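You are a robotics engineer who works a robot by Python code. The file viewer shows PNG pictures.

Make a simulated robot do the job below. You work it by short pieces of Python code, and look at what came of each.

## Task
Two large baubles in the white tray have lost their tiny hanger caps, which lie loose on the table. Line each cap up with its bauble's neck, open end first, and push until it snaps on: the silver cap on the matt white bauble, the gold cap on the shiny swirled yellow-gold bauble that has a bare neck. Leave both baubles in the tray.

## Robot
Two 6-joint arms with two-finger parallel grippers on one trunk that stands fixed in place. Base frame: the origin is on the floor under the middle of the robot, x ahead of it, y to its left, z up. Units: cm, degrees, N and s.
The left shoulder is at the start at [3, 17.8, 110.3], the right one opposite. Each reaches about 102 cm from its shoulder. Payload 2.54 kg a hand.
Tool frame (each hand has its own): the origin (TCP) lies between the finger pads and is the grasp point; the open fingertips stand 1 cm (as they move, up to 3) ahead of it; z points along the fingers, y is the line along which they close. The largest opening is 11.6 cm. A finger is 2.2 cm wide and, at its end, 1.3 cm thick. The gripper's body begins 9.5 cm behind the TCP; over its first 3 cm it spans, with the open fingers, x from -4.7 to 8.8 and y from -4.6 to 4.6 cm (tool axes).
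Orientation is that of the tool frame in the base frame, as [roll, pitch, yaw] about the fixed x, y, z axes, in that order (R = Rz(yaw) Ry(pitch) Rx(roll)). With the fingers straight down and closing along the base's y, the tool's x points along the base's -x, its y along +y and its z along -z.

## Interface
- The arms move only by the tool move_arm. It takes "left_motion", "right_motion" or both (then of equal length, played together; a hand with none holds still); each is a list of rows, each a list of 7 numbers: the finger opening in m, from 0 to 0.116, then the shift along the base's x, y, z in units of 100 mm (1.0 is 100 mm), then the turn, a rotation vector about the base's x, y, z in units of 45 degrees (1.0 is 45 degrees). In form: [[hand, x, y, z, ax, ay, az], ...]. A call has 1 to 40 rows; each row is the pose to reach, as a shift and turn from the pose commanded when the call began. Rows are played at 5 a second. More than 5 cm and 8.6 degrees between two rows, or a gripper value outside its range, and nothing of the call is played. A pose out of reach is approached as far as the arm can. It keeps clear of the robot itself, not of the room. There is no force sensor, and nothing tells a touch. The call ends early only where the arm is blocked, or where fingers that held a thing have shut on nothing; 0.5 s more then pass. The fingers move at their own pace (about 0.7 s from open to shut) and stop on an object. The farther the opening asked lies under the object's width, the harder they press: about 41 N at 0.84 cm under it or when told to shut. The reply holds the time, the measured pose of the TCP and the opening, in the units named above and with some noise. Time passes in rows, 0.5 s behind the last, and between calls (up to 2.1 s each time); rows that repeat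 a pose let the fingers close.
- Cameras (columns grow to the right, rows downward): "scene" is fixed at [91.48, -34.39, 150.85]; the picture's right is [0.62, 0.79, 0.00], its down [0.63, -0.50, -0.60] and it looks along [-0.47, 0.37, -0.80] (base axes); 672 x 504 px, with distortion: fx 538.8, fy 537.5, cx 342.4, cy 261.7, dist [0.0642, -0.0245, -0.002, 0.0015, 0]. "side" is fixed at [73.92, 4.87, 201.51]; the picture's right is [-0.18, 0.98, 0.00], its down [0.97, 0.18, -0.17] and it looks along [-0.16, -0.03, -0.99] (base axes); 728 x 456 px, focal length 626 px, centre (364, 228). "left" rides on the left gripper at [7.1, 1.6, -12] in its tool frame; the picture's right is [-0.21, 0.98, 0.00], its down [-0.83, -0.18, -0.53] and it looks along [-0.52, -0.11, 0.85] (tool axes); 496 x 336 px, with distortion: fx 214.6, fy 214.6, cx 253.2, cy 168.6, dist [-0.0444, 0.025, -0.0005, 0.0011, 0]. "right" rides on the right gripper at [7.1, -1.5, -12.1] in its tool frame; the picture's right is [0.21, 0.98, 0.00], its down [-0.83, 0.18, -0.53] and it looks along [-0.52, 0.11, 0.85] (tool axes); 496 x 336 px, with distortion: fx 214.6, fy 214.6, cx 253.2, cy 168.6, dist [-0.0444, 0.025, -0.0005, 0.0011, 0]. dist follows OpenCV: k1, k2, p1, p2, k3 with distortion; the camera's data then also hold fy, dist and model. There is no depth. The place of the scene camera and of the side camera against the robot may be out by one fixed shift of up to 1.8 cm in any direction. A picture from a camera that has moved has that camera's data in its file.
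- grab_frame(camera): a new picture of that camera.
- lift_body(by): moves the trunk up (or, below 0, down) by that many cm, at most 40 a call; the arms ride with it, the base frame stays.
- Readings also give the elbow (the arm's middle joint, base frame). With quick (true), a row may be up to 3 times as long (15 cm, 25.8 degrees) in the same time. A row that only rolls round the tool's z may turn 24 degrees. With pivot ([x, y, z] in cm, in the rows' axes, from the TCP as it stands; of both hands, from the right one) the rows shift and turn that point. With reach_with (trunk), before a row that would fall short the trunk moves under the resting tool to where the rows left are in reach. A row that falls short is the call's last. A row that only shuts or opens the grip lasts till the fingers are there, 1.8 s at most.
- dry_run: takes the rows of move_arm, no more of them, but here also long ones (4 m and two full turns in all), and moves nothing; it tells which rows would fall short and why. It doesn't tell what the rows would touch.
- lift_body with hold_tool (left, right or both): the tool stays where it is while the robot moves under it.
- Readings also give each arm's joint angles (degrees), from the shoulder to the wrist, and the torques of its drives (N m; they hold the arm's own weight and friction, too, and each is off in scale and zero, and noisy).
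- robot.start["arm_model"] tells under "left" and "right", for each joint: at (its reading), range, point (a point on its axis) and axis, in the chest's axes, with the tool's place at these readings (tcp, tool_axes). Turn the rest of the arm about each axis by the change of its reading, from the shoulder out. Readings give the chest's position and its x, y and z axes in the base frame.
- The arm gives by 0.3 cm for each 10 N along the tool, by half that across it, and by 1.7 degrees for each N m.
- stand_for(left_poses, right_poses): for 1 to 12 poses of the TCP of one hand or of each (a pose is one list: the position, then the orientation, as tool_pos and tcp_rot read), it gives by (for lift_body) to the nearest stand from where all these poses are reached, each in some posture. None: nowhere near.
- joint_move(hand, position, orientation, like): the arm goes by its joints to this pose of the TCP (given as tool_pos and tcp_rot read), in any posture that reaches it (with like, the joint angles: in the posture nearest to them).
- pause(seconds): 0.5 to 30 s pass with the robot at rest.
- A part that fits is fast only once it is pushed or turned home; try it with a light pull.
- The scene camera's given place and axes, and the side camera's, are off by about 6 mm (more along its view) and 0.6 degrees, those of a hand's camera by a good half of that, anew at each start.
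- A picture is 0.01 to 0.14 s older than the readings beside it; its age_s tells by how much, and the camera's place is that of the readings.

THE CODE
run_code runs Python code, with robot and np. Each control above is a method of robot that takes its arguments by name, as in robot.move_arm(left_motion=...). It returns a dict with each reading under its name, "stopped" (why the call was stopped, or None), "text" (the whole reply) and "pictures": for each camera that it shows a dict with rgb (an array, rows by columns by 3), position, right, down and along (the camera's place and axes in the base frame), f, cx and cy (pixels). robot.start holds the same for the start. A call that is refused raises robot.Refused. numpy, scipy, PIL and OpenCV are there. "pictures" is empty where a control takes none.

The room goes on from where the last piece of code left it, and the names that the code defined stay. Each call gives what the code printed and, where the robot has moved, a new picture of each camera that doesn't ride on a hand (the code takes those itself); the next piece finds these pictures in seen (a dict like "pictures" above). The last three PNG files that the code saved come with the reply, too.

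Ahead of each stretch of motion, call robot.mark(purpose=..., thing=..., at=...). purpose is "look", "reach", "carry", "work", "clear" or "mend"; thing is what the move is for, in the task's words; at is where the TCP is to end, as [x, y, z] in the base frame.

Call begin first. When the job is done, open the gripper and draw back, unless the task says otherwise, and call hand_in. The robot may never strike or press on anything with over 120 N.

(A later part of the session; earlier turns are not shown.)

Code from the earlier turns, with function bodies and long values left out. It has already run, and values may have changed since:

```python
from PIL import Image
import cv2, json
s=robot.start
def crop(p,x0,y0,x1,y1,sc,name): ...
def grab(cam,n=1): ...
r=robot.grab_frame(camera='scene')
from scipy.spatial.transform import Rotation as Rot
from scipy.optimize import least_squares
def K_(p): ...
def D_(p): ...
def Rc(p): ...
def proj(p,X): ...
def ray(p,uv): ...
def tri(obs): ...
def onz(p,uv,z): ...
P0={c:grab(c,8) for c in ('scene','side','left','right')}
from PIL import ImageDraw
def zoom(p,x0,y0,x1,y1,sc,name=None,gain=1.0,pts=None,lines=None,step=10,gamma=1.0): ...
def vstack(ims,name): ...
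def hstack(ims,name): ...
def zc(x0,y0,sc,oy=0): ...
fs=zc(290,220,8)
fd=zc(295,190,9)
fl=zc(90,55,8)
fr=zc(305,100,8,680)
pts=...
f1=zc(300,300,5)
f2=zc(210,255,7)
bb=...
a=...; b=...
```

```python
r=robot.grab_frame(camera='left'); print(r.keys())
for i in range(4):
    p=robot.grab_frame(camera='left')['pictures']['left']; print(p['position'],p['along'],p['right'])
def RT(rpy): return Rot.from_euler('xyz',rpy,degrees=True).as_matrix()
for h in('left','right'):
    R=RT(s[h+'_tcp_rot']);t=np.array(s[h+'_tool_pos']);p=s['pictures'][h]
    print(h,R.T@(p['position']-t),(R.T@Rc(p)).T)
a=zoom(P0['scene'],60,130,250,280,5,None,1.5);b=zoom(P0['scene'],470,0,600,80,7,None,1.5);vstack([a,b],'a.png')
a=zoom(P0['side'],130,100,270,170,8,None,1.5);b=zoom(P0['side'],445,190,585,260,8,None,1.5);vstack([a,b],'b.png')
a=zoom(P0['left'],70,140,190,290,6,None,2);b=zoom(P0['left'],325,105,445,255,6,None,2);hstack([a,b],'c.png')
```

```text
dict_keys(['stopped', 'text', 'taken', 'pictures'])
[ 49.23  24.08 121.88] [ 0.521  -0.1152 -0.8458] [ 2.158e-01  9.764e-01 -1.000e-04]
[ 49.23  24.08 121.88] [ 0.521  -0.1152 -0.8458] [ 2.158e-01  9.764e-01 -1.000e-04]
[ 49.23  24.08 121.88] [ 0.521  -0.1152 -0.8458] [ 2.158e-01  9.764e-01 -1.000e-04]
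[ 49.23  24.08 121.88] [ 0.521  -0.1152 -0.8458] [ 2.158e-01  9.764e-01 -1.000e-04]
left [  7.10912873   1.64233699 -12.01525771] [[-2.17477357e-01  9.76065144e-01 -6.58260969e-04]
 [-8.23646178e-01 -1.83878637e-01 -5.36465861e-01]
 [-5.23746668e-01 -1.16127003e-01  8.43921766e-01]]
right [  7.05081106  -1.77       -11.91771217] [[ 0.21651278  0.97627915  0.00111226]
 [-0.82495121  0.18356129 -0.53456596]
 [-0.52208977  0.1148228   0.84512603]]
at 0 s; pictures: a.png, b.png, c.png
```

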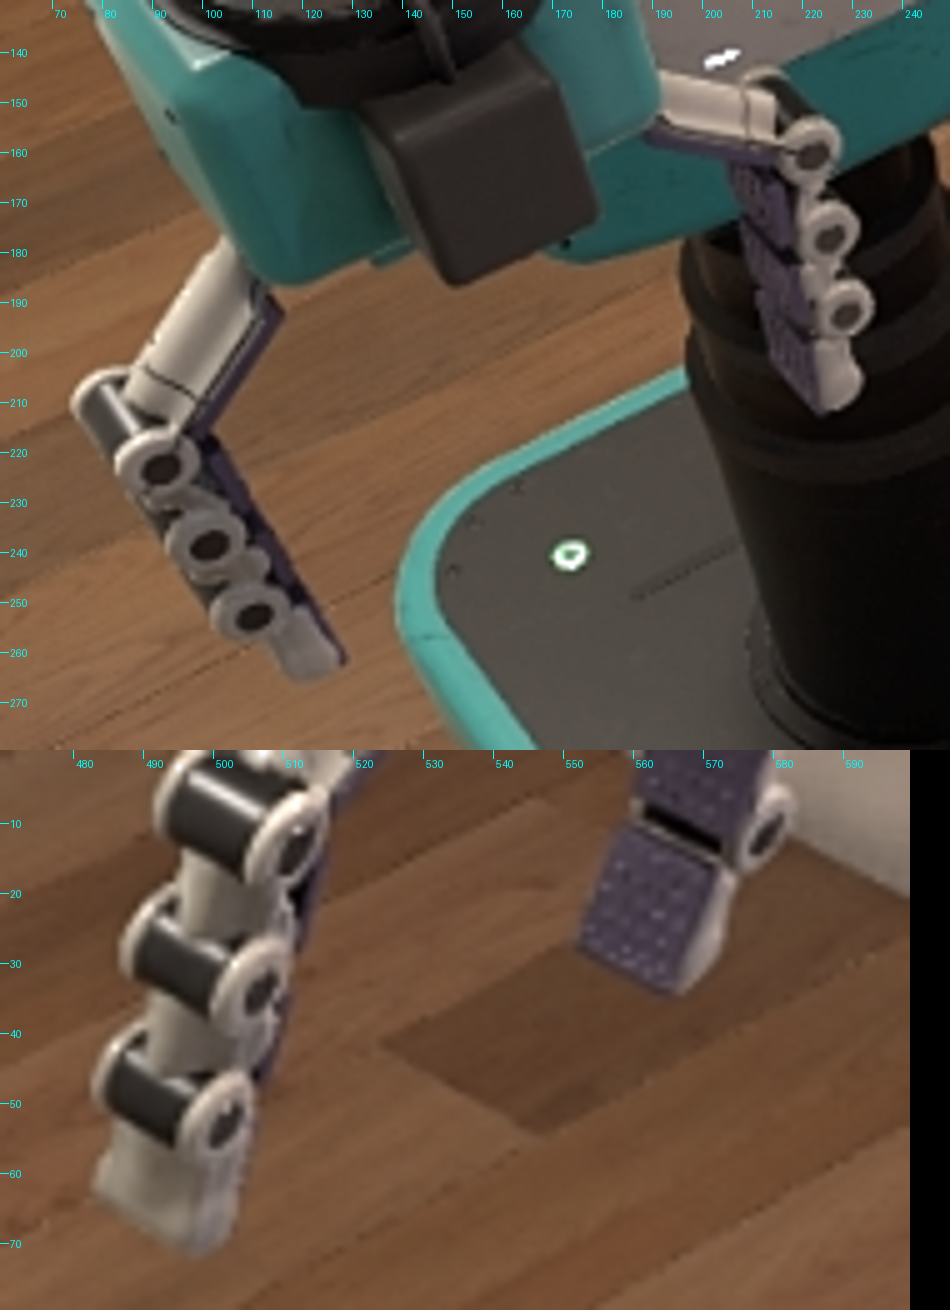

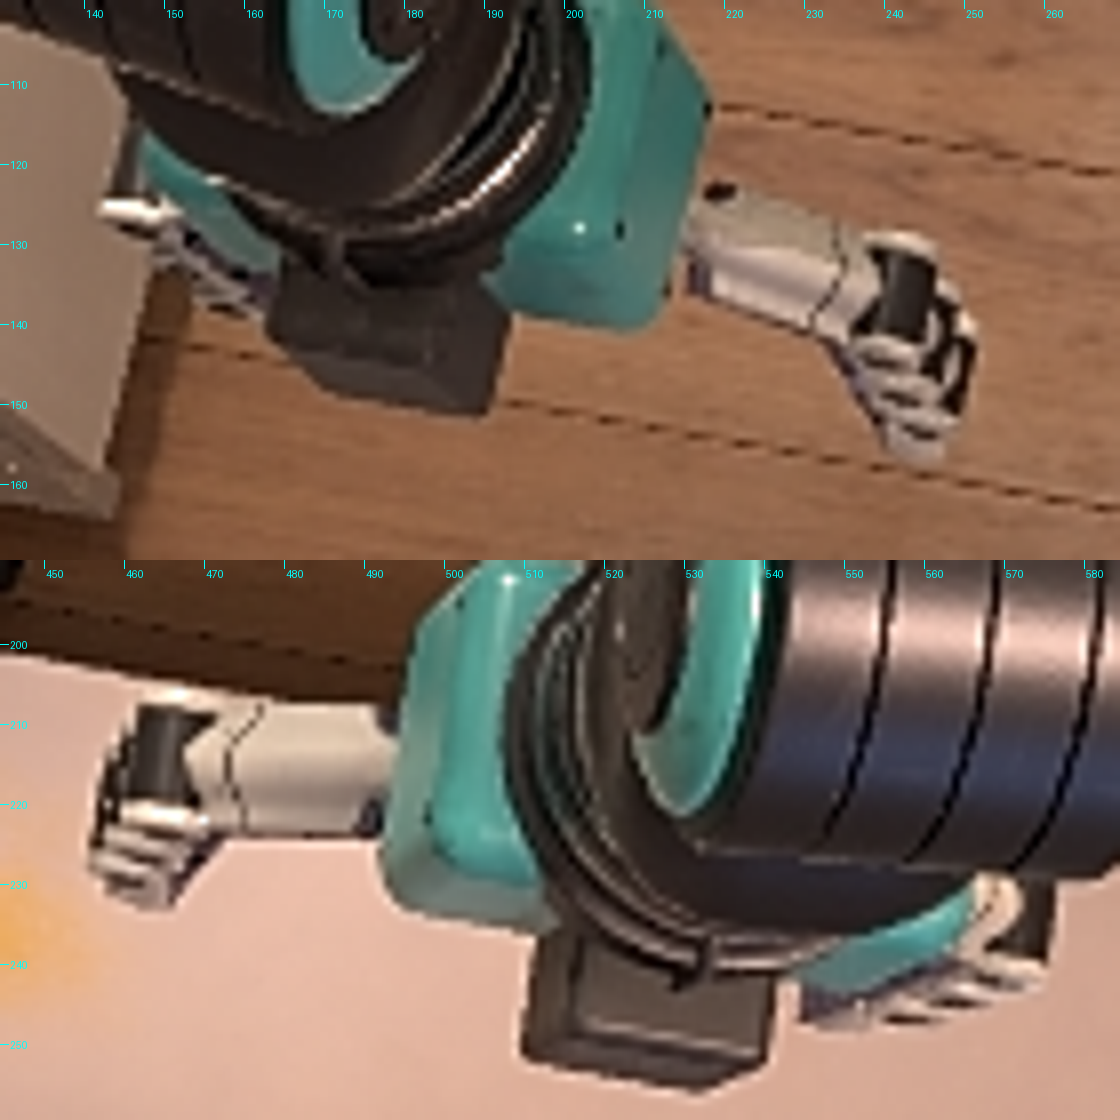

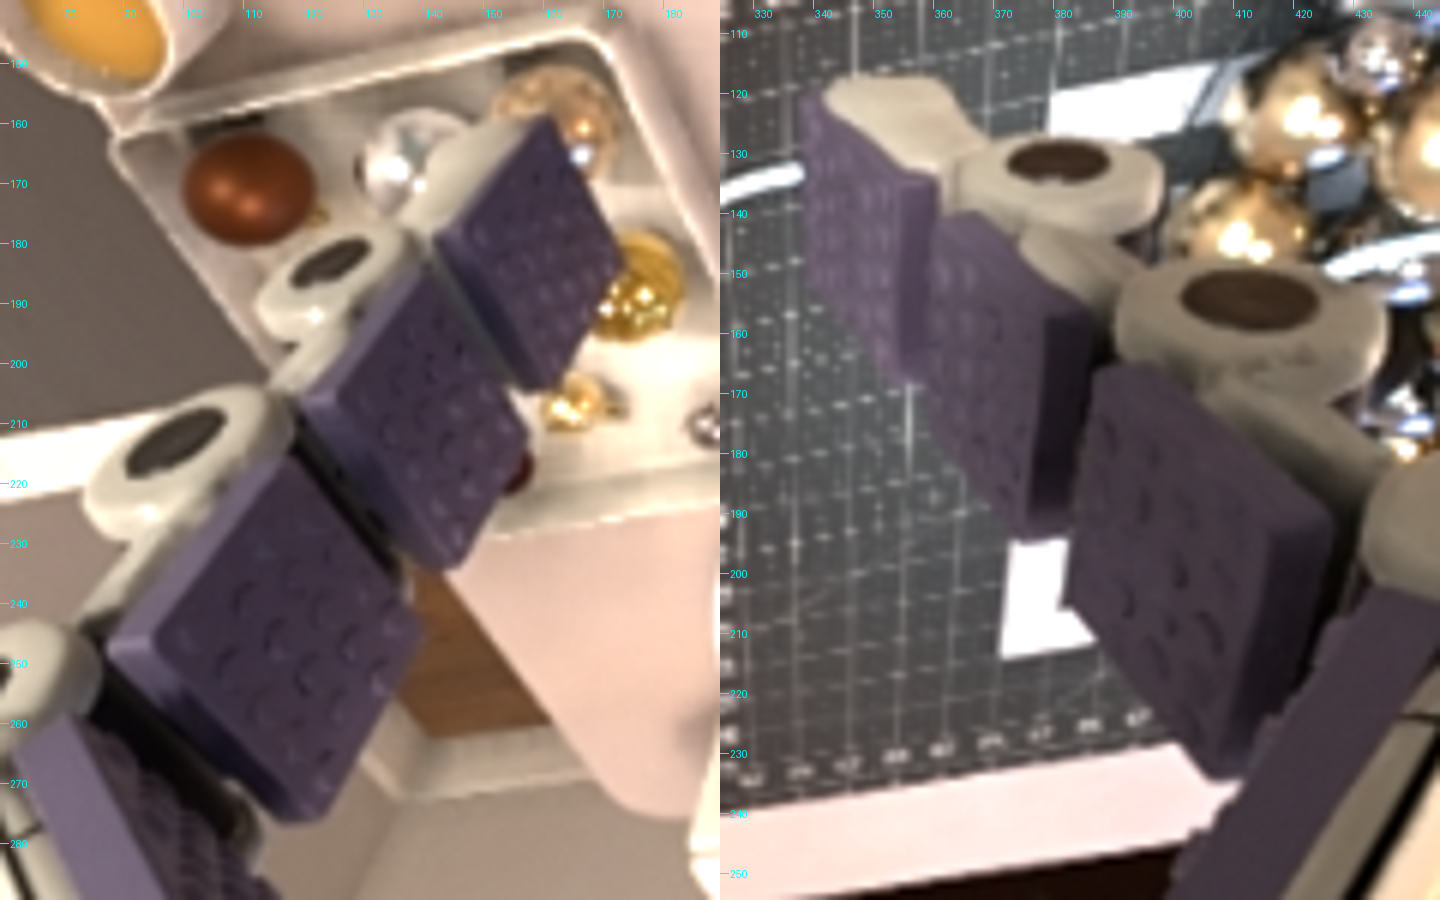

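```python
CT={}
for h in('left','right'):
    R=RT(s[h+'_tcp_rot']);t=np.array(s[h+'_tool_pos']);p=s['pictures'][h]
    CT[h]=(R.T@(p['position']-t),R.T@Rc(p))
def campose(p,t,R):
    q=dict(p);q['position']=np.array(t);q['right'],q['down'],q['along']=R[:,0],R[:,1],R[:,2];return q
def onplane(p,uv,ax,val):
    d=ray(p,np.array(uv)); return p['position']+d*(val-p['position'][ax])/d[ax]
pl=campose(P0['left'],*CT['left'])
fa=zc(70,140,6);fb=lambda X,Y:zc(325,105,6)(X-720,Y)
for uv in [fa(553,113),fa(626,262),fa(452,240),fa(548,392),fa(432,272),fa(531,430),fa(322,402),fa(456,570),fa(297,452),fa(428,615),fa(150,645),fa(322,822)]:
    print(np.round(uv,1),onplane(pl,uv,1,-5.8).round(2))
for uv in [fb(800,93),fb(803,272),fb(897,178),fb(900,385),fb(1045,318),fb(1022,545),fb(1275,520),fb(1215,785)]:
    print(np.round(uv,1),onplane(pl,uv,1,5.8).round(2))
for uv in [fa(331,262),fa(175,445),fb(1058,161),fb(1250,299)]:
    print('hinge',np.round(uv,1),onplane(pl,uv,0,1.1).round(2),onplane(pl,uv,0,1.2).round(2))
a=zoom(P0['right'],60,110,180,260,6,None,2);b=zoom(P0['right'],315,145,435,295,6,None,2);hstack([a,b],'c.png')
```

```text
[161.7 158.3] [ 1.6  -5.8   0.26]
[173.8 183.2] [-0.44 -5.8   0.19]
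[144.8 179.5] [ 1.68 -5.8  -2.28]
[160.8 204.8] [-0.3  -5.8  -2.22]
[141.5 184.8] [ 1.66 -5.8  -2.74]
[158.  211.2] [-0.34 -5.8  -2.74]
[123.2 206.5] [ 1.78 -5.8  -4.6 ]
[145.5 234.5] [-0.32 -5.8  -4.5 ]
[119.  214.8] [ 1.69 -5.8  -5.06]
[140.8 242. ] [-0.28 -5.8  -5.02]
[ 94.5 247. ] [ 1.73 -5.8  -6.82]
[123.2 276.5] [-0.31 -5.8  -6.82]
[337.8 120. ] [1.5  5.8  0.81]
[338.3 149.8] [-0.62  5.8   0.79]
[354.  134.2] [ 1.65  5.8  -1.72]
[354.5 168.7] [-0.39  5.8  -1.94]
[378.7 157.5] [ 1.72  5.8  -4.31]
[374.8 195.3] [-0.34  5.8  -4.33]
[417.  191.2] [ 1.88  5.8  -6.75]
[407.  235.3] [-0.2   5.8  -6.79]
hinge [124.7 183.2] [ 1.1  -8.04 -1.2 ] [ 1.2  -7.88 -1.38]
hinge [ 98.7 213.7] [ 1.1  -8.06 -3.91] [ 1.2  -7.9  -4.04]
hinge [380.8 131.3] [ 1.1   7.57 -0.97] [ 1.2   7.47 -1.15]
hinge [412.8 154.3] [ 1.1   7.66 -3.66] [ 1.2   7.56 -3.8 ]
at 0 s; pictures: c.png
```

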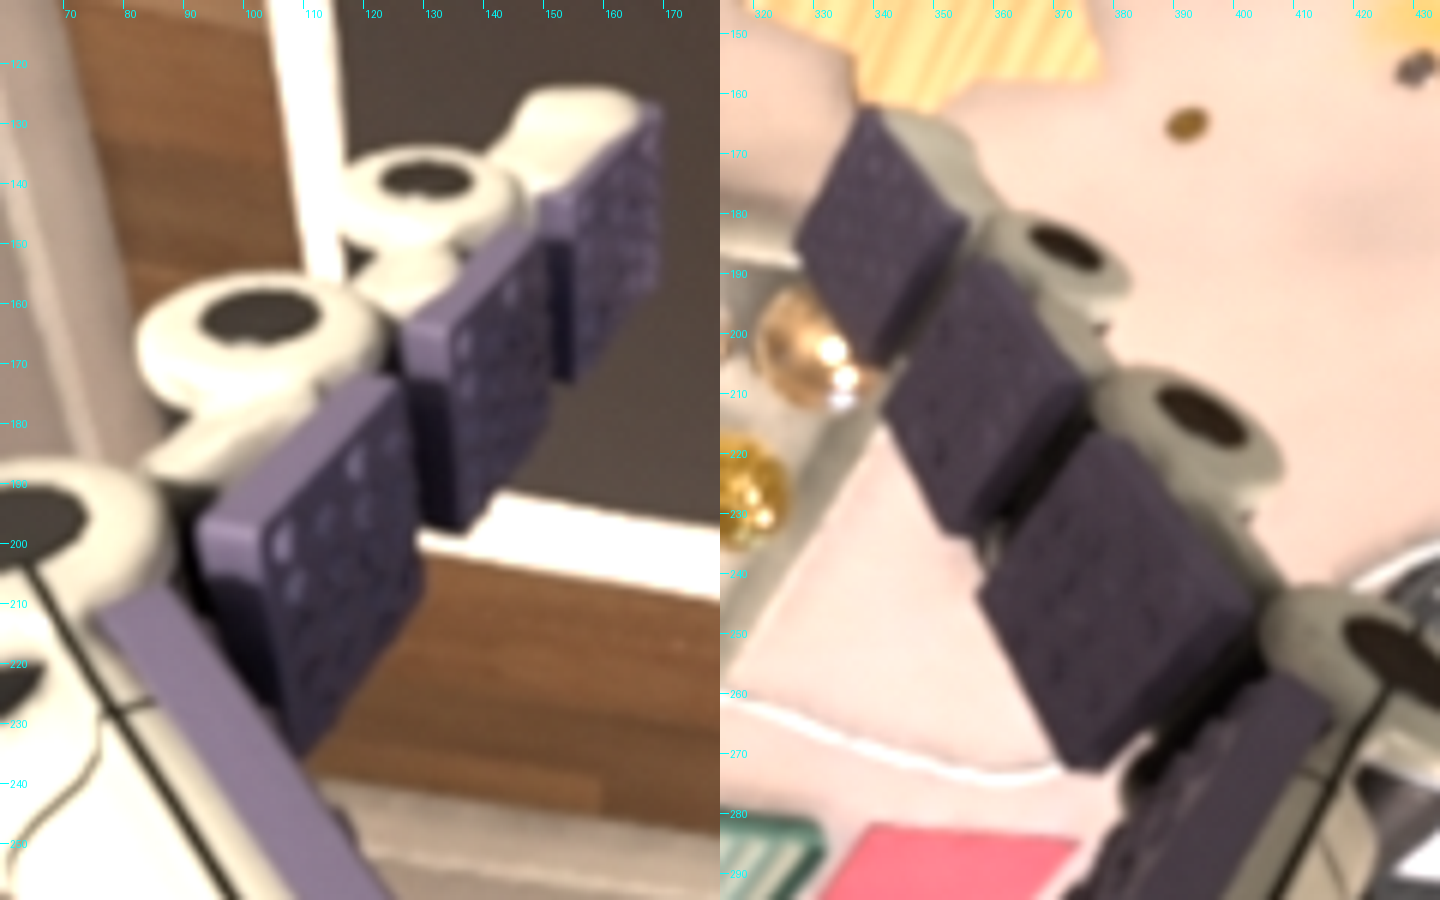

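```python
from scipy.sparse import lil_matrix
def toolpose(p,h):
    R=Rc(p)@CT[h][1].T; return p['position']-R@CT[h][0],R
SN=[{'P':P0,'w':{'left':11.6,'right':11.6}}]
OBS=[]   # (snap,cam,key,uv,sigma)
for n,o in pts.items():
    for c,uv in o.items(): OBS.append((0,c,('w',n),np.array(uv),0.4 if n[0]=='s' and n!='silver' else 0.7))
t3=lambda X,Y:(X/3-.5,Y/3-.5)
g1=zc(60,130,5);g2=zc(470,0,7,750);ra=zc(60,110,6);rb=lambda X,Y:zc(315,145,6)(X-720,Y)
def F(sn,c,h,part,sx,sy,uv,sg=0.4): OBS.append((sn,c,('f',h,part,sx,sy),np.array(uv),sg if part!='tip' else max(sg,0.8)))
for part,sy,uv in [(3,-1,g1(254,615)),(2,-1,g1(208,545)),(1,-1,g1(161,467)),('tip',-1,g1(346,660)),(3,1,g1(846,313)),(2,1,g1(830,237)),(1,1,g1(811,156)),('tip',1,g1(817,414))]: F(0,'scene','right',part,-1,sy,uv)
F(0,'scene','right','tip',1,1,g1(770,353))
for part,sy,uv in [(3,-1,g2(226,1120)),(2,-1,g2(262,988)),(1,-1,g2(296,851)),(3,1,g2(768,836)),('tip',1,g2(672,998))]: F(0,'scene','left',part,-1,sy,uv)
F(0,'scene','left','tip',1,1,g2(577,947))
for part,sy,uv in [(3,-1,fa(331,262)),(2,-1,fa(175,445)),(1,-1,t3(182,772)),(3,1,fb(1058,161)),(2,1,fb(1250,299)),(1,1,t3(1397,574)),('tip',-1,fa(553,113)),('tip',1,fb(800,93))]: F(0,'left','left',part,1,sy,uv)
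F(0,'left','left','tip',-1,-1,fa(626,262));F(0,'left','left','tip',-1,1,fb(803,272))
for part,sy,uv in [(3,-1,ra(426,180)),(2,-1,ra(259,317)),(1,-1,t3(180,594)),(3,1,rb(1066,249)),(2,1,rb(1202,418)),(1,1,t3(1283,767)),('tip',-1,ra(664,101)),('tip',1,rb(861,103))]: F(0,'right','right',part,1,sy,uv)
F(0,'right','right','tip',-1,-1,ra(660,288));F(0,'right','right','tip',-1,1,rb(792,240))
def W(sn,c,n,uv,sg=0.5): OBS.append((sn,c,('w',n),np.array(uv,float),sg))
for n,(a,b) in bb.items(): W(0,'scene',n,a);W(0,'side',n,b)
W(0,'left','brown',fa(249,190));W(0,'right','brown',t3(825,574));W(0,'right','black',t3(787,663),.7);W(0,'right','swirl',t3(951,680),.7);W(0,'right','sg',t3(856,712),.7);W(0,'left','sg',fa(571,402),.7)
W(0,'left','mat',t3(916,295),.7);W(0,'right','mat',t3(1412,600),.7);W(0,'scene','mat',(543,222),1);W(0,'side','mat',(512.5,305.5),1)
CAMS=['scene','side','left','right']
def fastproj(p,t,R,X):
    c=(X-t)@R;x=c[...,0]/c[...,2];y=c[...,1]/c[...,2];k1,k2,p1,p2,_=D_(p);r2=x*x+y*y;g=1+k1*r2+k2*r2*r2
    return np.stack([p['f']*(x*g+2*p1*x*y+p2*(r2+2*x*x))+p['cx'],p.get('fy',p['f'])*(y*g+p1*(r2+2*y*y)+2*p2*x*y)+p['cy']],-1)
def rv(v): return cv2.Rodrigues(np.radians(np.array(v,float)))[0]
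SOL={}
def bundle(verbose=True):
    var={};pri={}
    def add(k,v0,sg=None):
        if k not in var:
            var[k]=np.array(SOL.get(k,v0),float)
            if sg is not None: pri[k]=(np.array(v0,float),np.array(sg,float))
    add('shift',[0,0,0],[1,1,1])
    for c in CAMS: add(c,[0]*6,[.4,.4,.8,.4,.4,.4] if c in('scene','side') else [.25]*3+[.25]*3)
    add('geo',[1.1,1.4,1.3,2.2,5.0,7.7],[.03,1,1,1,1,1])
    for sn,c,k,uv,sg in OBS:
        if c in CT: add(('T',sn,c),[0]*6,[.03]*3+[.08]*3)
        if k[0]=='f':
            add(('T',sn,k[1]),[0]*6,[.03]*3+[.08]*3)
            w=SN[sn]['w'][k[1]]; add(('zt',round(w,1)),[1.0 if w>11.5 else 2.6],[.1 if w>11.5 else 1]); add(('dw',sn,k[1]),[0],[.05])
        if k[0]=='w' and k not in var:
            add(k,tri([(SN[o[0]]['P'][o[1]],o[3]) for o in OBS if o[2]==k])[0])
    keys=list(var);idx={};n=0
    for k in keys: idx[k]=slice(n,n+len(var[k]));n+=len(var[k])
    TP={k:toolpose(SN[k[1]]['P'][k[2]],k[2]) for k in keys if k[0]=='T'}
    R0={c:Rc(P0[c]) for c in('scene','side')}
    def res(x):
        v={k:x[idx[k]] for k in keys};out=[]
        T={k:(TP[k][0]+v[k][:3],TP[k][1]@rv(v[k][3:])) for k in TP}
        C={}
        for sn,c,k,uv,sg in OBS:
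            if (sn,c) not in C:
                if c in CT:
                    t,R=T[('T',sn,c)];C[sn,c]=(t+R@(CT[c][0]+v[c][:3]),R@CT[c][1]@rv(v[c][3:]))
                else: C[sn,c]=(P0[c]['position']+v['shift']+R0[c]@v[c][:3],R0[c]@rv(v[c][3:]))
            if k[0]=='w': X=v[k]
            else:
                _,h,part,sx,sy=k;w=SN[sn]['w'][h];zt=v[('zt',round(w,1))][0];g=v['geo'];w=w+v[('dw',sn,h)][0]
                L=np.array([sx*g[0],sy*w/2,zt]) if part=='tip' else np.array([sx*g[1],sy*(w/2+g[2]),zt-g[6-part]])
                t,R=T[('T',sn,h)];X=t+R@L
            out.append((fastproj(P0[c],*C[sn,c],X)-uv)/sg)
        for k,(m,sg) in pri.items(): out.append((v[k]-m)/sg)
        zs=np.array([v[('w',q)][2] for q in('sA','sB','sC','sD','sE','sAB','sBC','sCD','sDE','sEA')]);out.append((zs-zs.mean())/.01)
        out.append([(v[('w','silver')][2]-v[('w','gold')][2])/.05,(zs.mean()-v[('w','mat')][2]-.15)/.15])
        return np.concatenate(out)
    r=least_squares(res,np.concatenate([var[k] for k in keys]),loss='soft_l1',f_scale=2)
    sd=np.sqrt(np.diag(np.linalg.pinv(r.jac.T@r.jac)))
    for k in keys:
        SOL[k]=r.x[idx[k]]
        if verbose and k[0] not in('dw',) and not(k[0]=='w' and k[1][0]=='s' and k[1][1].isupper() and k[1]!='sA'): print(k,SOL[k].round(2),sd[idx[k]].round(2))
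    e=res(r.x)[:2*len(OBS)].reshape(-1,2);print('rms',np.sqrt((e**2).mean()))
    for o,ee in zip(OBS,e):
        if np.abs(ee).max()>2.2: print('  out',o[:3],(ee*o[4]).round(1))
def cal(p,c,tool=False):
    v=SOL[c]
    if c in CT:
        t,R=(np.zeros(3),np.eye(3)) if tool else toolpose(p,c)
        return campose(p,t+R@(CT[c][0]+v[:3]),R@CT[c][1]@rv(v[3:]))
    R0=Rc(P0[c]);return campose(p,P0[c]['position']+SOL['shift']+R0@v[:3],R0@rv(v[3:]))
np.set_printoptions(suppress=True,linewidth=160)
bundle()
```

```text
shift [ 0.32 -0.77 -1.44] [0.42 0.41 0.51]
scene [-0.13  0.3   0.24 -0.15 -0.12 -0.02] [0.35 0.38 0.54 0.15 0.14 0.07]
side [ 0.11 -0.   -0.11 -0.01  0.12 -0.08] [0.37 0.37 0.51 0.22 0.23 0.14]
left [-0.65  0.04  0.44  0.58  0.07  0.39] [0.05 0.04 0.1  0.15 0.14 0.07]
right [ 0.05  0.07 -0.15  0.33  0.2  -0.06] [0.05 0.03 0.1  0.15 0.11 0.06]
geo [1.08 1.13 1.3  2.59 5.05 7.46] [0.02 0.04 0.02 0.05 0.05 0.05]
('w', 'sA') [49.26 -7.88 74.31] [0.09 0.07 0.15]
('T', 0, 'left') [-0.01  0.    0.   -0.   -0.03  0.05] [0.03 0.03 0.03 0.07 0.08 0.08]
('T', 0, 'right') [ 0.01 -0.    0.   -0.    0.01 -0.  ] [0.03 0.03 0.03 0.07 0.08 0.07]
('w', 'silver') [54.77 15.04 73.83] [0.11 0.11 0.19]
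('w', 'gold') [58.78  8.03 73.83] [0.11 0.1  0.19]
('w', 'brush') [47.03 -3.93 74.46] [0.11 0.09 0.21]
('zt', 11.6) [0.96] [0.09]
('w', 'white') [ 77.27 -10.29  76.61] [0.11 0.1  0.29]
('w', 'swirl') [78.12 -3.26 76.48] [0.11 0.1  0.22]
('w', 'brown') [ 69.67 -16.73  76.5 ] [0.1  0.07 0.19]
('w', 'silverb') [70.46 -9.01 76.54] [0.12 0.09 0.28]
('w', 'rose') [69.89 -2.82 76.72] [0.11 0.1  0.27]
('w', 'black') [ 79.1  -17.16  76.37] [0.11 0.08 0.23]
('w', 'sg') [84.65 -9.47 75.42] [0.11 0.09 0.22]
('w', 'ss') [87.22 -3.03 75.52] [0.12 0.12 0.3 ]
('w', 'mat') [63.49 32.71 73.99] [0.13 0.16 0.21]
rms 0.6774242767251164
  out (0, 'scene', ('f', 'left', 3, -1, -1)) [-0.3  1.2]
  out (0, 'left', ('f', 'left', 3, 1, 1)) [ 0.9 -0.5]
  out (0, 'left', ('f', 'left', 1, 1, 1)) [-1.   0.3]
at 0 s; pictures: none, as the robot has not moved
```

```python
from scipy.spatial.transform import Slerp
from scipy.interpolate import CubicSpline, PchipInterpolator
CMD={h:{'t':np.array(s[h+'_tool_pos'],float),'R':RT(s[h+'_tcp_rot']),'w':11.6} for h in('left','right')}
RD=np.diag([-1.,1,-1])
def Rz(a): return rv([0,0,a])
def Rx(a): return rv([a,0,0])
def Ry(a): return rv([0,a,0])
def ease(n):
    u=np.arange(1,n+1)/n; a=0.25
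    vm=1/(1-a); return np.where(u<a,vm*u*u/(2*a),np.where(u>1-a,1-vm*(1-u)**2/(2*a),vm*(u-a/2)))
def line(h,t=None,R=None,w=None,n=10,wfrac=0.7):
    c=CMD[h];t=c['t'] if t is None else np.array(t,float);R=c['R'] if R is None else R;w=c['w'] if w is None else w
    d=Rot.from_matrix(R@c['R'].T).as_rotvec()
    return [(c['t']+(t-c['t'])*u,Rot.from_rotvec(d*u).as_matrix()@c['R'],w) for u in ease(n)]
def rows(h,path):
    c=CMD[h]
    return [[float(w)/100]+list(map(float,(t-c['t'])/10))+list(map(float,np.degrees(Rot.from_matrix(R@c['R'].T).as_rotvec())/45)) for t,R,w in path]
LOG=[]
def show(r,hs=('left','right')):
    print('t',r.get('clock'),'stopped',r['stopped'])
    for h in hs:
        R=RT(r[h+'_tcp_rot'])
        print(h,r[h+'_tool_pos'],r[h+'_tcp_rot'],'w',r[h+'_width'],'err',(np.array(r[h+'_tool_pos'])-CMD[h]['t']).round(2),np.degrees(Rot.from_matrix(R@CMD[h]['R'].T).as_rotvec()).round(2),'\n   q',r[h+'_joint angles'],'tau',r[h+'_joint torques'])
def go(left=None,right=None,dry=False):
    kw={}
    if left: kw['left_motion']=rows('left',left)
    if right: kw['right_motion']=rows('right',right)
    if dry:
        r=robot.dry_run(**kw);print(r['text']);return r
    r=robot.move_arm(**kw);LOG.append(r)
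    for h,p in(('left',left),('right',right)):
        if p: CMD[h]={'t':p[-1][0].copy(),'R':p[-1][1].copy(),'w':p[-1][2]}
    if r['stopped']: print(r['text'])
    show(r);return r
RL_pick=Rz(-50)@RD
pth=line('left',[54.8,15.0,81],RL_pick,3.0,12)
d=go(left=pth,dry=True)
robot.mark(purpose='reach',thing='silver cap',at=[54.8,15.0,76.7])
r=go(left=pth);print(r['text']);print(r['pictures'].keys())
P1={c:grab(c,6) for c in CAMS}
zoom(P1['left'],0,0,496,336,3,'a.png',1.4,step=20)
zoom(P1['scene'],390,130,510,290,7,'b.png',1.5)
```

```text
every row is in reach
t 3.6 stopped None
left [54.63, 14.91, 81.21] [-180.0, 0.1, 129.8] w 2.98 err [-0.17 -0.09  0.21] [-0.08 -0.06 -0.2 ] 
   q [-3.1, 46.6, 0.0, 151.3, 0.2, 89.9, -47.0] tau [0.33, -24.39, 0.66, -8.51, 0.16, 0.06, -0.08]
right [48.82, -26.24, 102.51] [-180.0, -0.2, -180.0] w 11.6 err [-0.01 -0.01  0.01] [-0.   0.1 -0. ] 
   q [10.5, 14.3, 0.0, 122.1, 0.0, 89.9, -10.5] tau [2.52, -19.8, -1.66, -8.18, 0.25, -0.17, -0.51]
clock: 3.6
left_tool_pos: [54.63, 14.91, 81.21]
left_tcp_rot: [-180.0, 0.1, 129.8]
left_width: 2.98
left_joint angles: [-3.1, 46.6, 0.0, 151.3, 0.2, 89.9, -47.0]
left_joint torques: [0.33, -24.39, 0.66, -8.51, 0.16, 0.06, -0.08]
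left_elbow: [28.54, 16.52, 134.49]
right_tool_pos: [48.82, -26.24, 102.51]
right_tcp_rot: [-180.0, -0.2, -180.0]
right_width: 11.6
right_joint angles: [10.5, 14.3, 0.0, 122.1, 0.0, 89.9, -10.5]
right_joint torques: [2.52, -19.8, -1.66, -8.18, 0.25, -0.17, -0.51]
right_elbow: [11.24, -19.21, 144.35]
left joints allow a turn about the tool's z of: [120.0, -220.0]
trunk travel left (down, up): [-15.1, 38.9]
chest position: [0.29, -0.06, 110.19]
chest axes: [[1.0, 0.0, -0.0029], [0.0, 1.0, 0.0003], [0.0029, -0.0003, 1.0]]
dict_keys([])
at 4 s; pictures: scene, side, a.png, b.png
```

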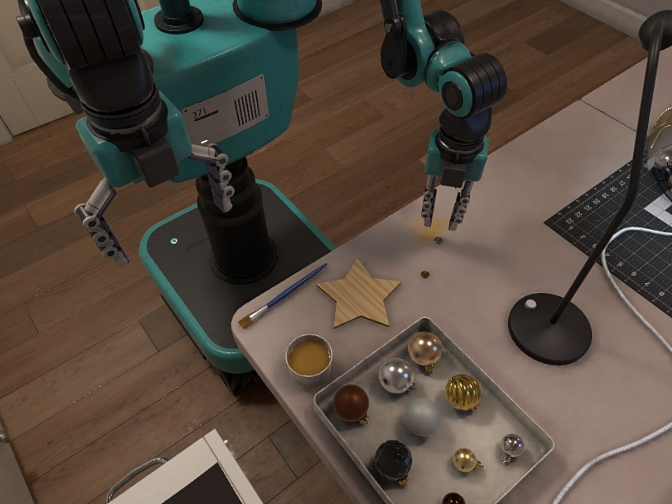

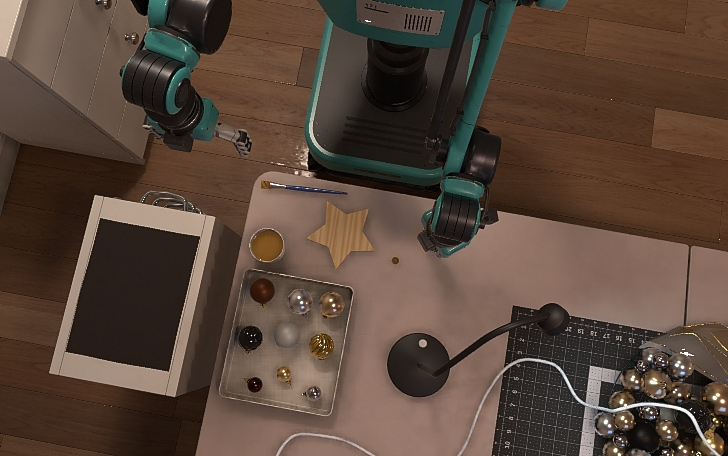

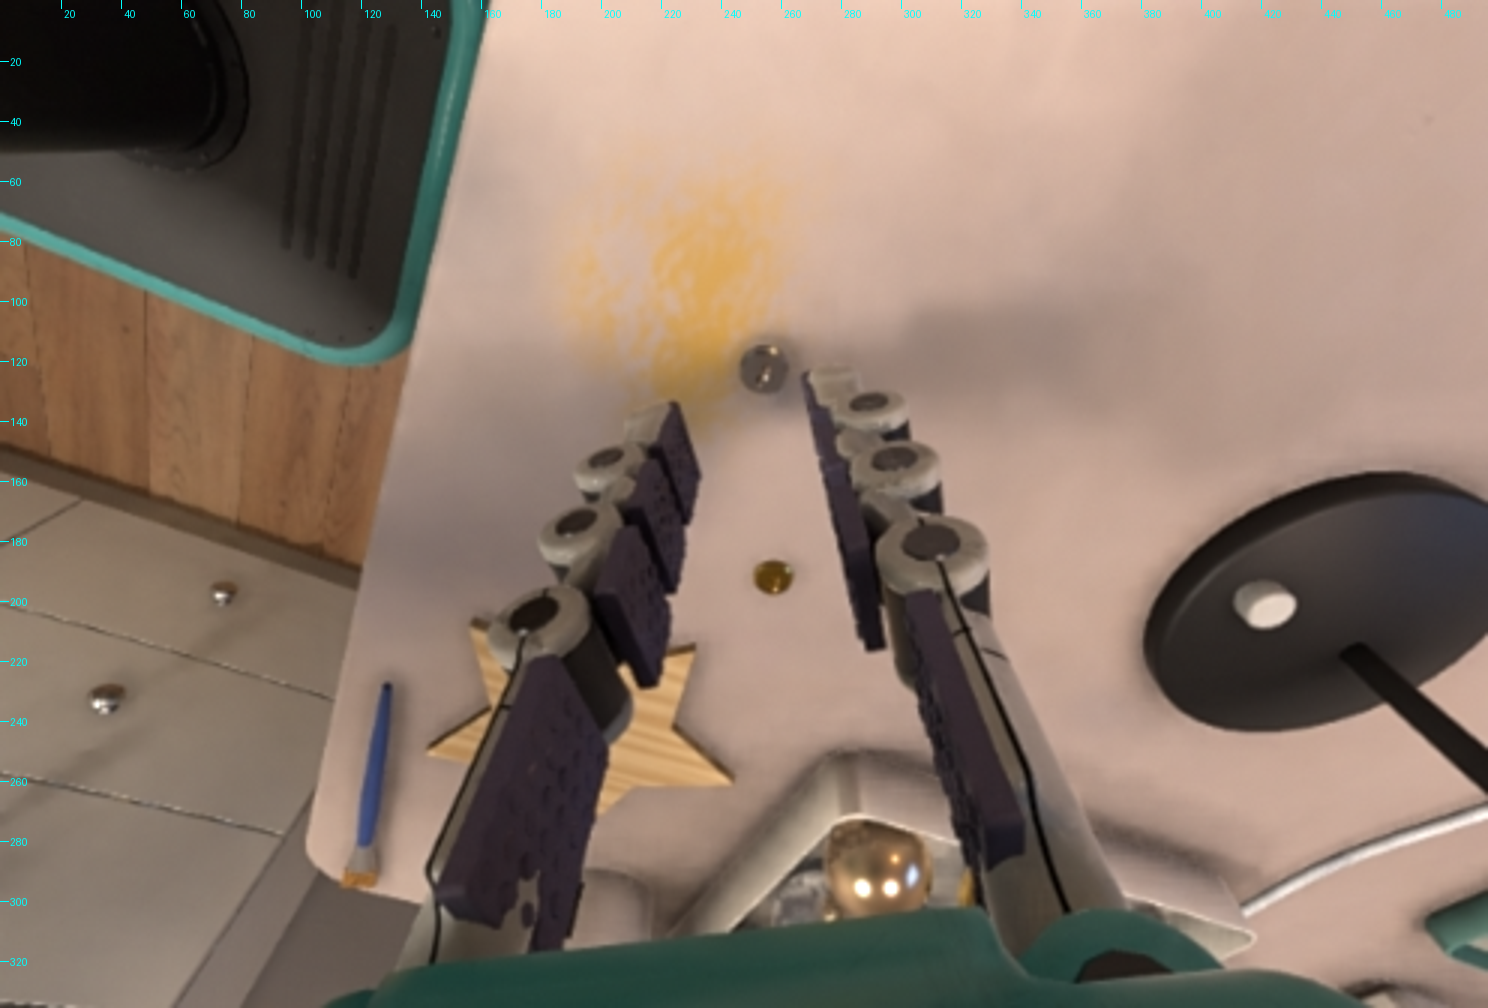

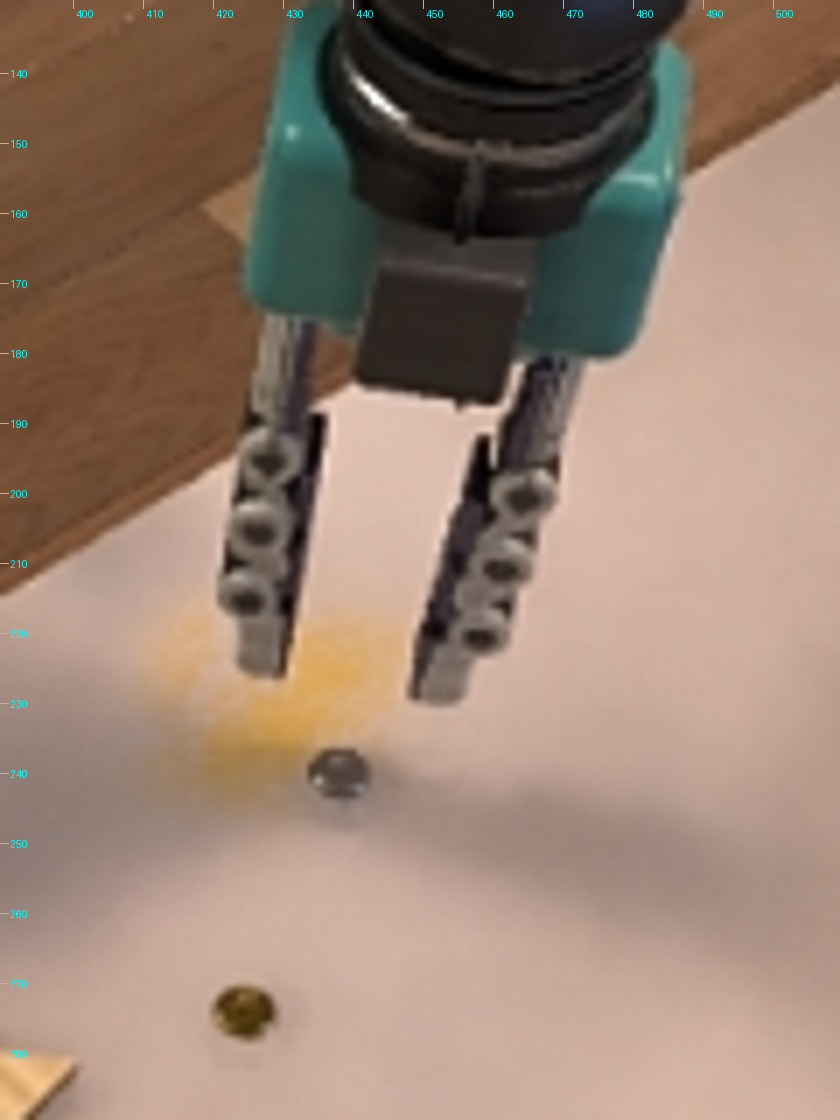

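```python
print(toolpose(P1['left'],'left'))
for i in range(3): print(toolpose(robot.grab_frame(camera='left')['pictures']['left'],'left')[0])
zoom(P1['left'],115,105,335,275,6,'a.png',1.5)
a=zoom(P1['left'],238,106,270,138,20,None,1.6,step=5);b=zoom(P1['left'],241,176,273,208,20,None,1.6,step=5)
c=zoom(P1['scene'],428,230,448,250,32,None,1.6,step=5);d=zoom(P1['scene'],414,264,434,284,32,None,1.6,step=5)
vstack([hstack([a,b],None),hstack([c,d],None)],'b.png')
```

```text
(array([54.58124805, 14.96622915, 81.14308999]), array([[-0.64408993,  0.76494771, -0.00177843],
       [ 0.7649495 ,  0.64408993, -0.00065198],
       [ 0.00064674, -0.00178034, -0.99999821]]))
[54.58124805 14.96622915 81.14308999]
[54.58124805 14.96622915 81.14308999]
[54.58124805 14.96622915 81.14308999]
at 4 s; pictures: a.png, b.png
```

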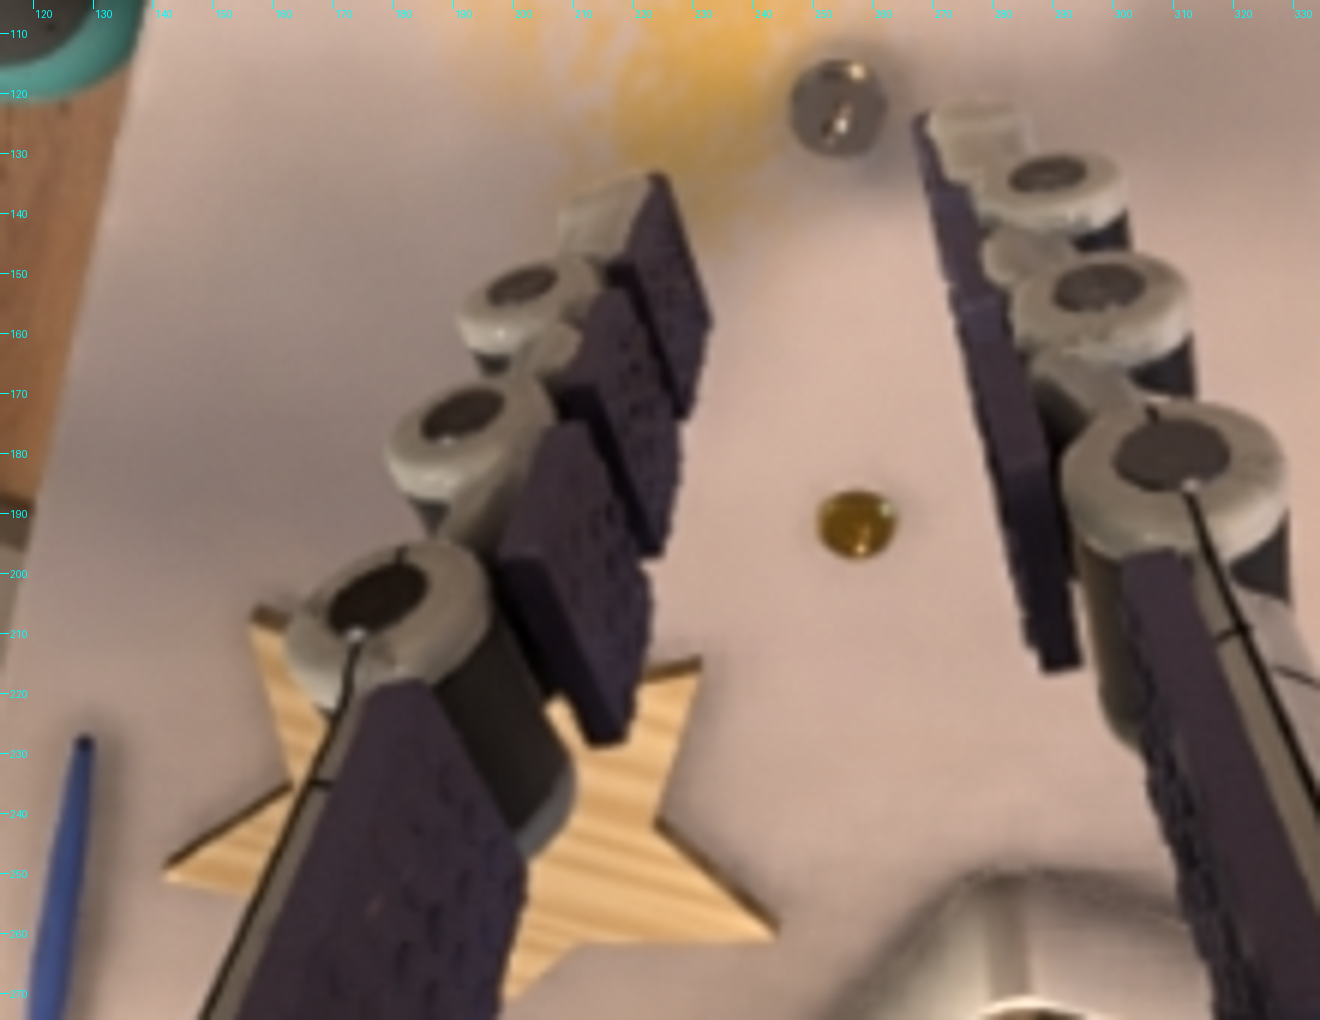

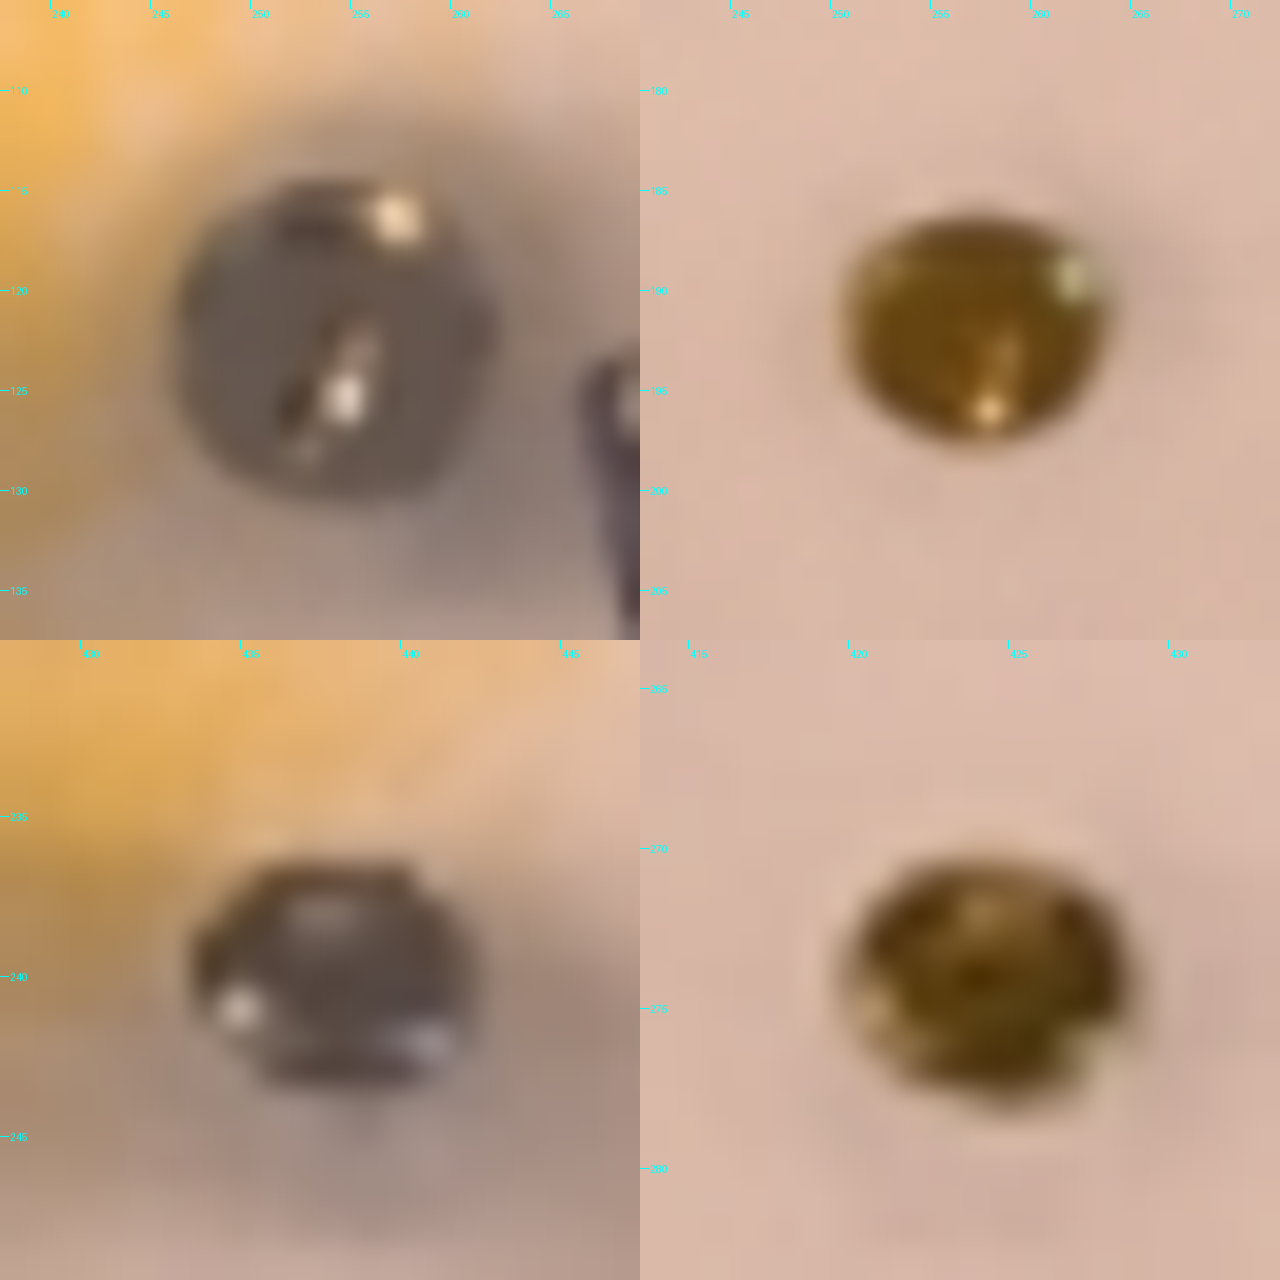

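```python
SN.append({'P':P1,'w':{'left':2.98,'right':11.6}})
h1=zc(115,105,6);h2=zc(390,130,7)
for part,sy,uv in [(3,-1,h1(522,286)),(2,-1,h1(463,412)),(1,-1,h1(378,597)),(3,1,h1(1048,174)),(2,1,h1(1099,287)),(1,1,h1(1172,454)),('tip',-1,h1(662,170)),('tip',1,h1(910,114))]: F(1,'left','left',part,1,sy,uv)
F(1,'left','left','tip',-1,-1,h1(714,320))
for part,sy,uv in [(3,-1,h2(246,600)),(2,-1,h2(258,531)),(1,-1,h2(270,461)),(3,1,h2(480,636)),(2,1,h2(501,567)),(1,1,h2(523,497)),('tip',-1,h2(286,680)),('tip',1,h2(408,700))]: F(1,'scene','left',part,-1,sy,uv,.3)
W(1,'left','sA',h1(163,875),.6);W(1,'left','sB',h1(247,619),.6);W(1,'left','sC',h1(703,668),.6);W(1,'left','sD',h1(779,940),.6);W(1,'left','sCD',h1(653,828),.4);W(1,'left','sAB',h1(291,791),.4)
W(1,'left','silver',(254.2,122.6),.4);W(1,'left','gold',(257.2,192.0),.4)
OBS=[o for o in OBS]
import inspect
bundle()
for c in('scene','side'):
    a=cv2.cvtColor(P0[c]['rgb'],cv2.COLOR_RGB2GRAY).astype(np.float32)[300:450,220:560];b=cv2.cvtColor(P1[c]['rgb'],cv2.COLOR_RGB2GRAY).astype(np.float32)[300:450,220:560];print(c,cv2.phaseCorrelate(a,b))
from scipy.ndimage import map_coordinates,gaussian_filter
def samp(p,X,img=None):
    uv=fastproj(p,p['position'],Rc(p),X);img=p['rgbf'] if img is None else img
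    return np.stack([map_coordinates(img[...,k],[uv[...,1],uv[...,0]],order=3 if uv.size<20000 else 1,mode='nearest') for k in range(3)],-1)
gx,gy=np.meshgrid(np.arange(46,56,.08),np.arange(10,21,.08))
msk=np.hypot(gx-54.8,gy-15)>1.5
views={'sc':cal(P0['scene'],'scene'),'sd':cal(P0['side'],'side'),'l0':cal(P0['left'],'left'),'r0':cal(P0['right'],'right'),'l1':cal(P1['left'],'left')}
def yel(p,z):
    c=samp(p,np.stack([gx,gy,gx*0+z],-1));return gaussian_filter(1-c[...,2]/c[...,0],2.5)
uv=fastproj(views['l1'],views['l1']['position'],Rc(views['l1']),np.stack([gx,gy,gx*0+73.7],-1));msk&=(uv[...,1]<128)
zs=np.arange(73,74.6,.02)
Y={k:[yel(v,z)[msk] for z in zs] for k,v in views.items()}
for a,b in [('sc','l1'),('sd','l1'),('r0','l1'),('sc','l0'),('r0','l0'),('sc','r0'),('sc','sd')]:
    cc=[np.corrcoef(Y[a][i],Y[b][i])[0,1] for i in range(len(zs))];print(a,b,zs[np.argmax(cc)].round(2),max(cc).round(4))
```

```text
shift [ 0.24 -0.75 -1.3 ] [0.41 0.4  0.49]
scene [-0.16  0.25  0.23 -0.34 -0.03 -0.08] [0.36 0.37 0.53 0.09 0.11 0.06]
side [ 0.1   0.03 -0.06 -0.1   0.1  -0.05] [0.37 0.37 0.51 0.22 0.22 0.13]
left [-0.63  0.06  0.45  0.44  0.05  0.43] [0.04 0.02 0.1  0.11 0.09 0.06]
right [ 0.09  0.08 -0.14  0.2   0.12 -0.06] [0.04 0.03 0.1  0.12 0.1  0.06]
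geo [1.08 1.14 1.31 2.59 5.05 7.46] [0.02 0.03 0.02 0.05 0.04 0.04]
('w', 'sA') [49.41 -7.87 74.26] [0.06 0.05 0.11]
('T', 0, 'left') [ 0.    0.01 -0.   -0.04 -0.08  0.03] [0.03 0.03 0.03 0.07 0.08 0.07]
('T', 0, 'right') [ 0.02 -0.   -0.01  0.   -0.01  0.01] [0.03 0.03 0.03 0.07 0.08 0.07]
('w', 'silver') [54.95 15.02 73.84] [0.05 0.05 0.13]
('w', 'gold') [58.94  8.02 73.84] [0.06 0.06 0.12]
('w', 'brush') [47.16 -3.92 74.38] [0.08 0.08 0.18]
('zt', 11.6) [0.95] [0.09]
('w', 'white') [ 77.42 -10.3   76.66] [0.08 0.09 0.28]
('w', 'swirl') [78.26 -3.27 76.52] [0.08 0.09 0.2 ]
('w', 'brown') [ 69.8  -16.74  76.51] [0.07 0.06 0.16]
('w', 'silverb') [70.6  -9.02 76.56] [0.09 0.09 0.27]
('w', 'rose') [70.03 -2.82 76.74] [0.09 0.09 0.26]
('w', 'black') [ 79.25 -17.18  76.41] [0.08 0.08 0.21]
('w', 'sg') [84.8  -9.48 75.48] [0.08 0.08 0.19]
('w', 'ss') [87.37 -3.04 75.61] [0.08 0.11 0.29]
('w', 'mat') [63.65 32.74 73.95] [0.11 0.13 0.17]
('T', 1, 'left') [-0.02 -0.01  0.01  0.04 -0.    0.05] [0.03 0.03 0.03 0.08 0.08 0.08]
('zt', 3.0) [2.93] [0.1]
rms 0.7489564539537868
  out (0, 'scene', ('f', 'left', 3, -1, -1)) [-0.3  1.2]
  out (0, 'left', ('f', 'left', 3, 1, 1)) [ 0.9 -0.7]
  out (0, 'left', ('f', 'left', 1, 1, 1)) [-1.1  0.4]
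  out (1, 'left', ('f', 'left', 1, 1, -1)) [1.  0.2]
  out (1, 'left', ('f', 'left', 3, 1, 1)) [ 1.2 -0.5]
  out (1, 'left', ('f', 'left', 1, 1, 1)) [-0.9  0.1]
scene ((0.0045204835971617285, -0.017135911363496348), 0.998822252061632)
side ((0.004758998876269516, 0.011652454649208721), 0.9859608405431112)
sc l1 73.86 0.9966
sd l1 73.9 0.9782
r0 l1 73.78 0.9923
sc l0 73.74 0.997
r0 l0 73.86 0.9978
sc r0 73.74 0.9981
sc sd 73.78 0.9809
at 4 s; pictures: none, as the robot has not moved
```

```python
Ps=grab('scene',16)
ims=[zoom(Ps,x-13,y-13,x+13,y+13,16,None,1.8,step=5) for x,y in [(364,419),(403,481),(429,368),(412,387),(478,464),(506,459),(474,407),(424,274),(438,240)]]
vstack([hstack(ims[:3],None),hstack(ims[3:6],None),hstack(ims[6:],None)],'a.png')
Pd=grab('side',16)
ims=[zoom(Pd,x-13,y-13,x+13,y+13,16,None,1.8,step=5) for x,y in [(263,302),(248,350),(287,380),(249,381),(305,394),(395,260)]]
ims+=[zoom(P0['right'],x-13,y-13,x+13,y+13,16,None,1.8,step=5) for x,y in [(392,165),(431,156)]]+[zoom(P0['left'],189-13,102-13,189+13,102+13,16,None,1.8,step=5)]
vstack([hstack(ims[:3],None),hstack(ims[3:6],None),hstack(ims[6:],None)],'b.png')
```

```text
at 4 s; pictures: a.png, b.png
```

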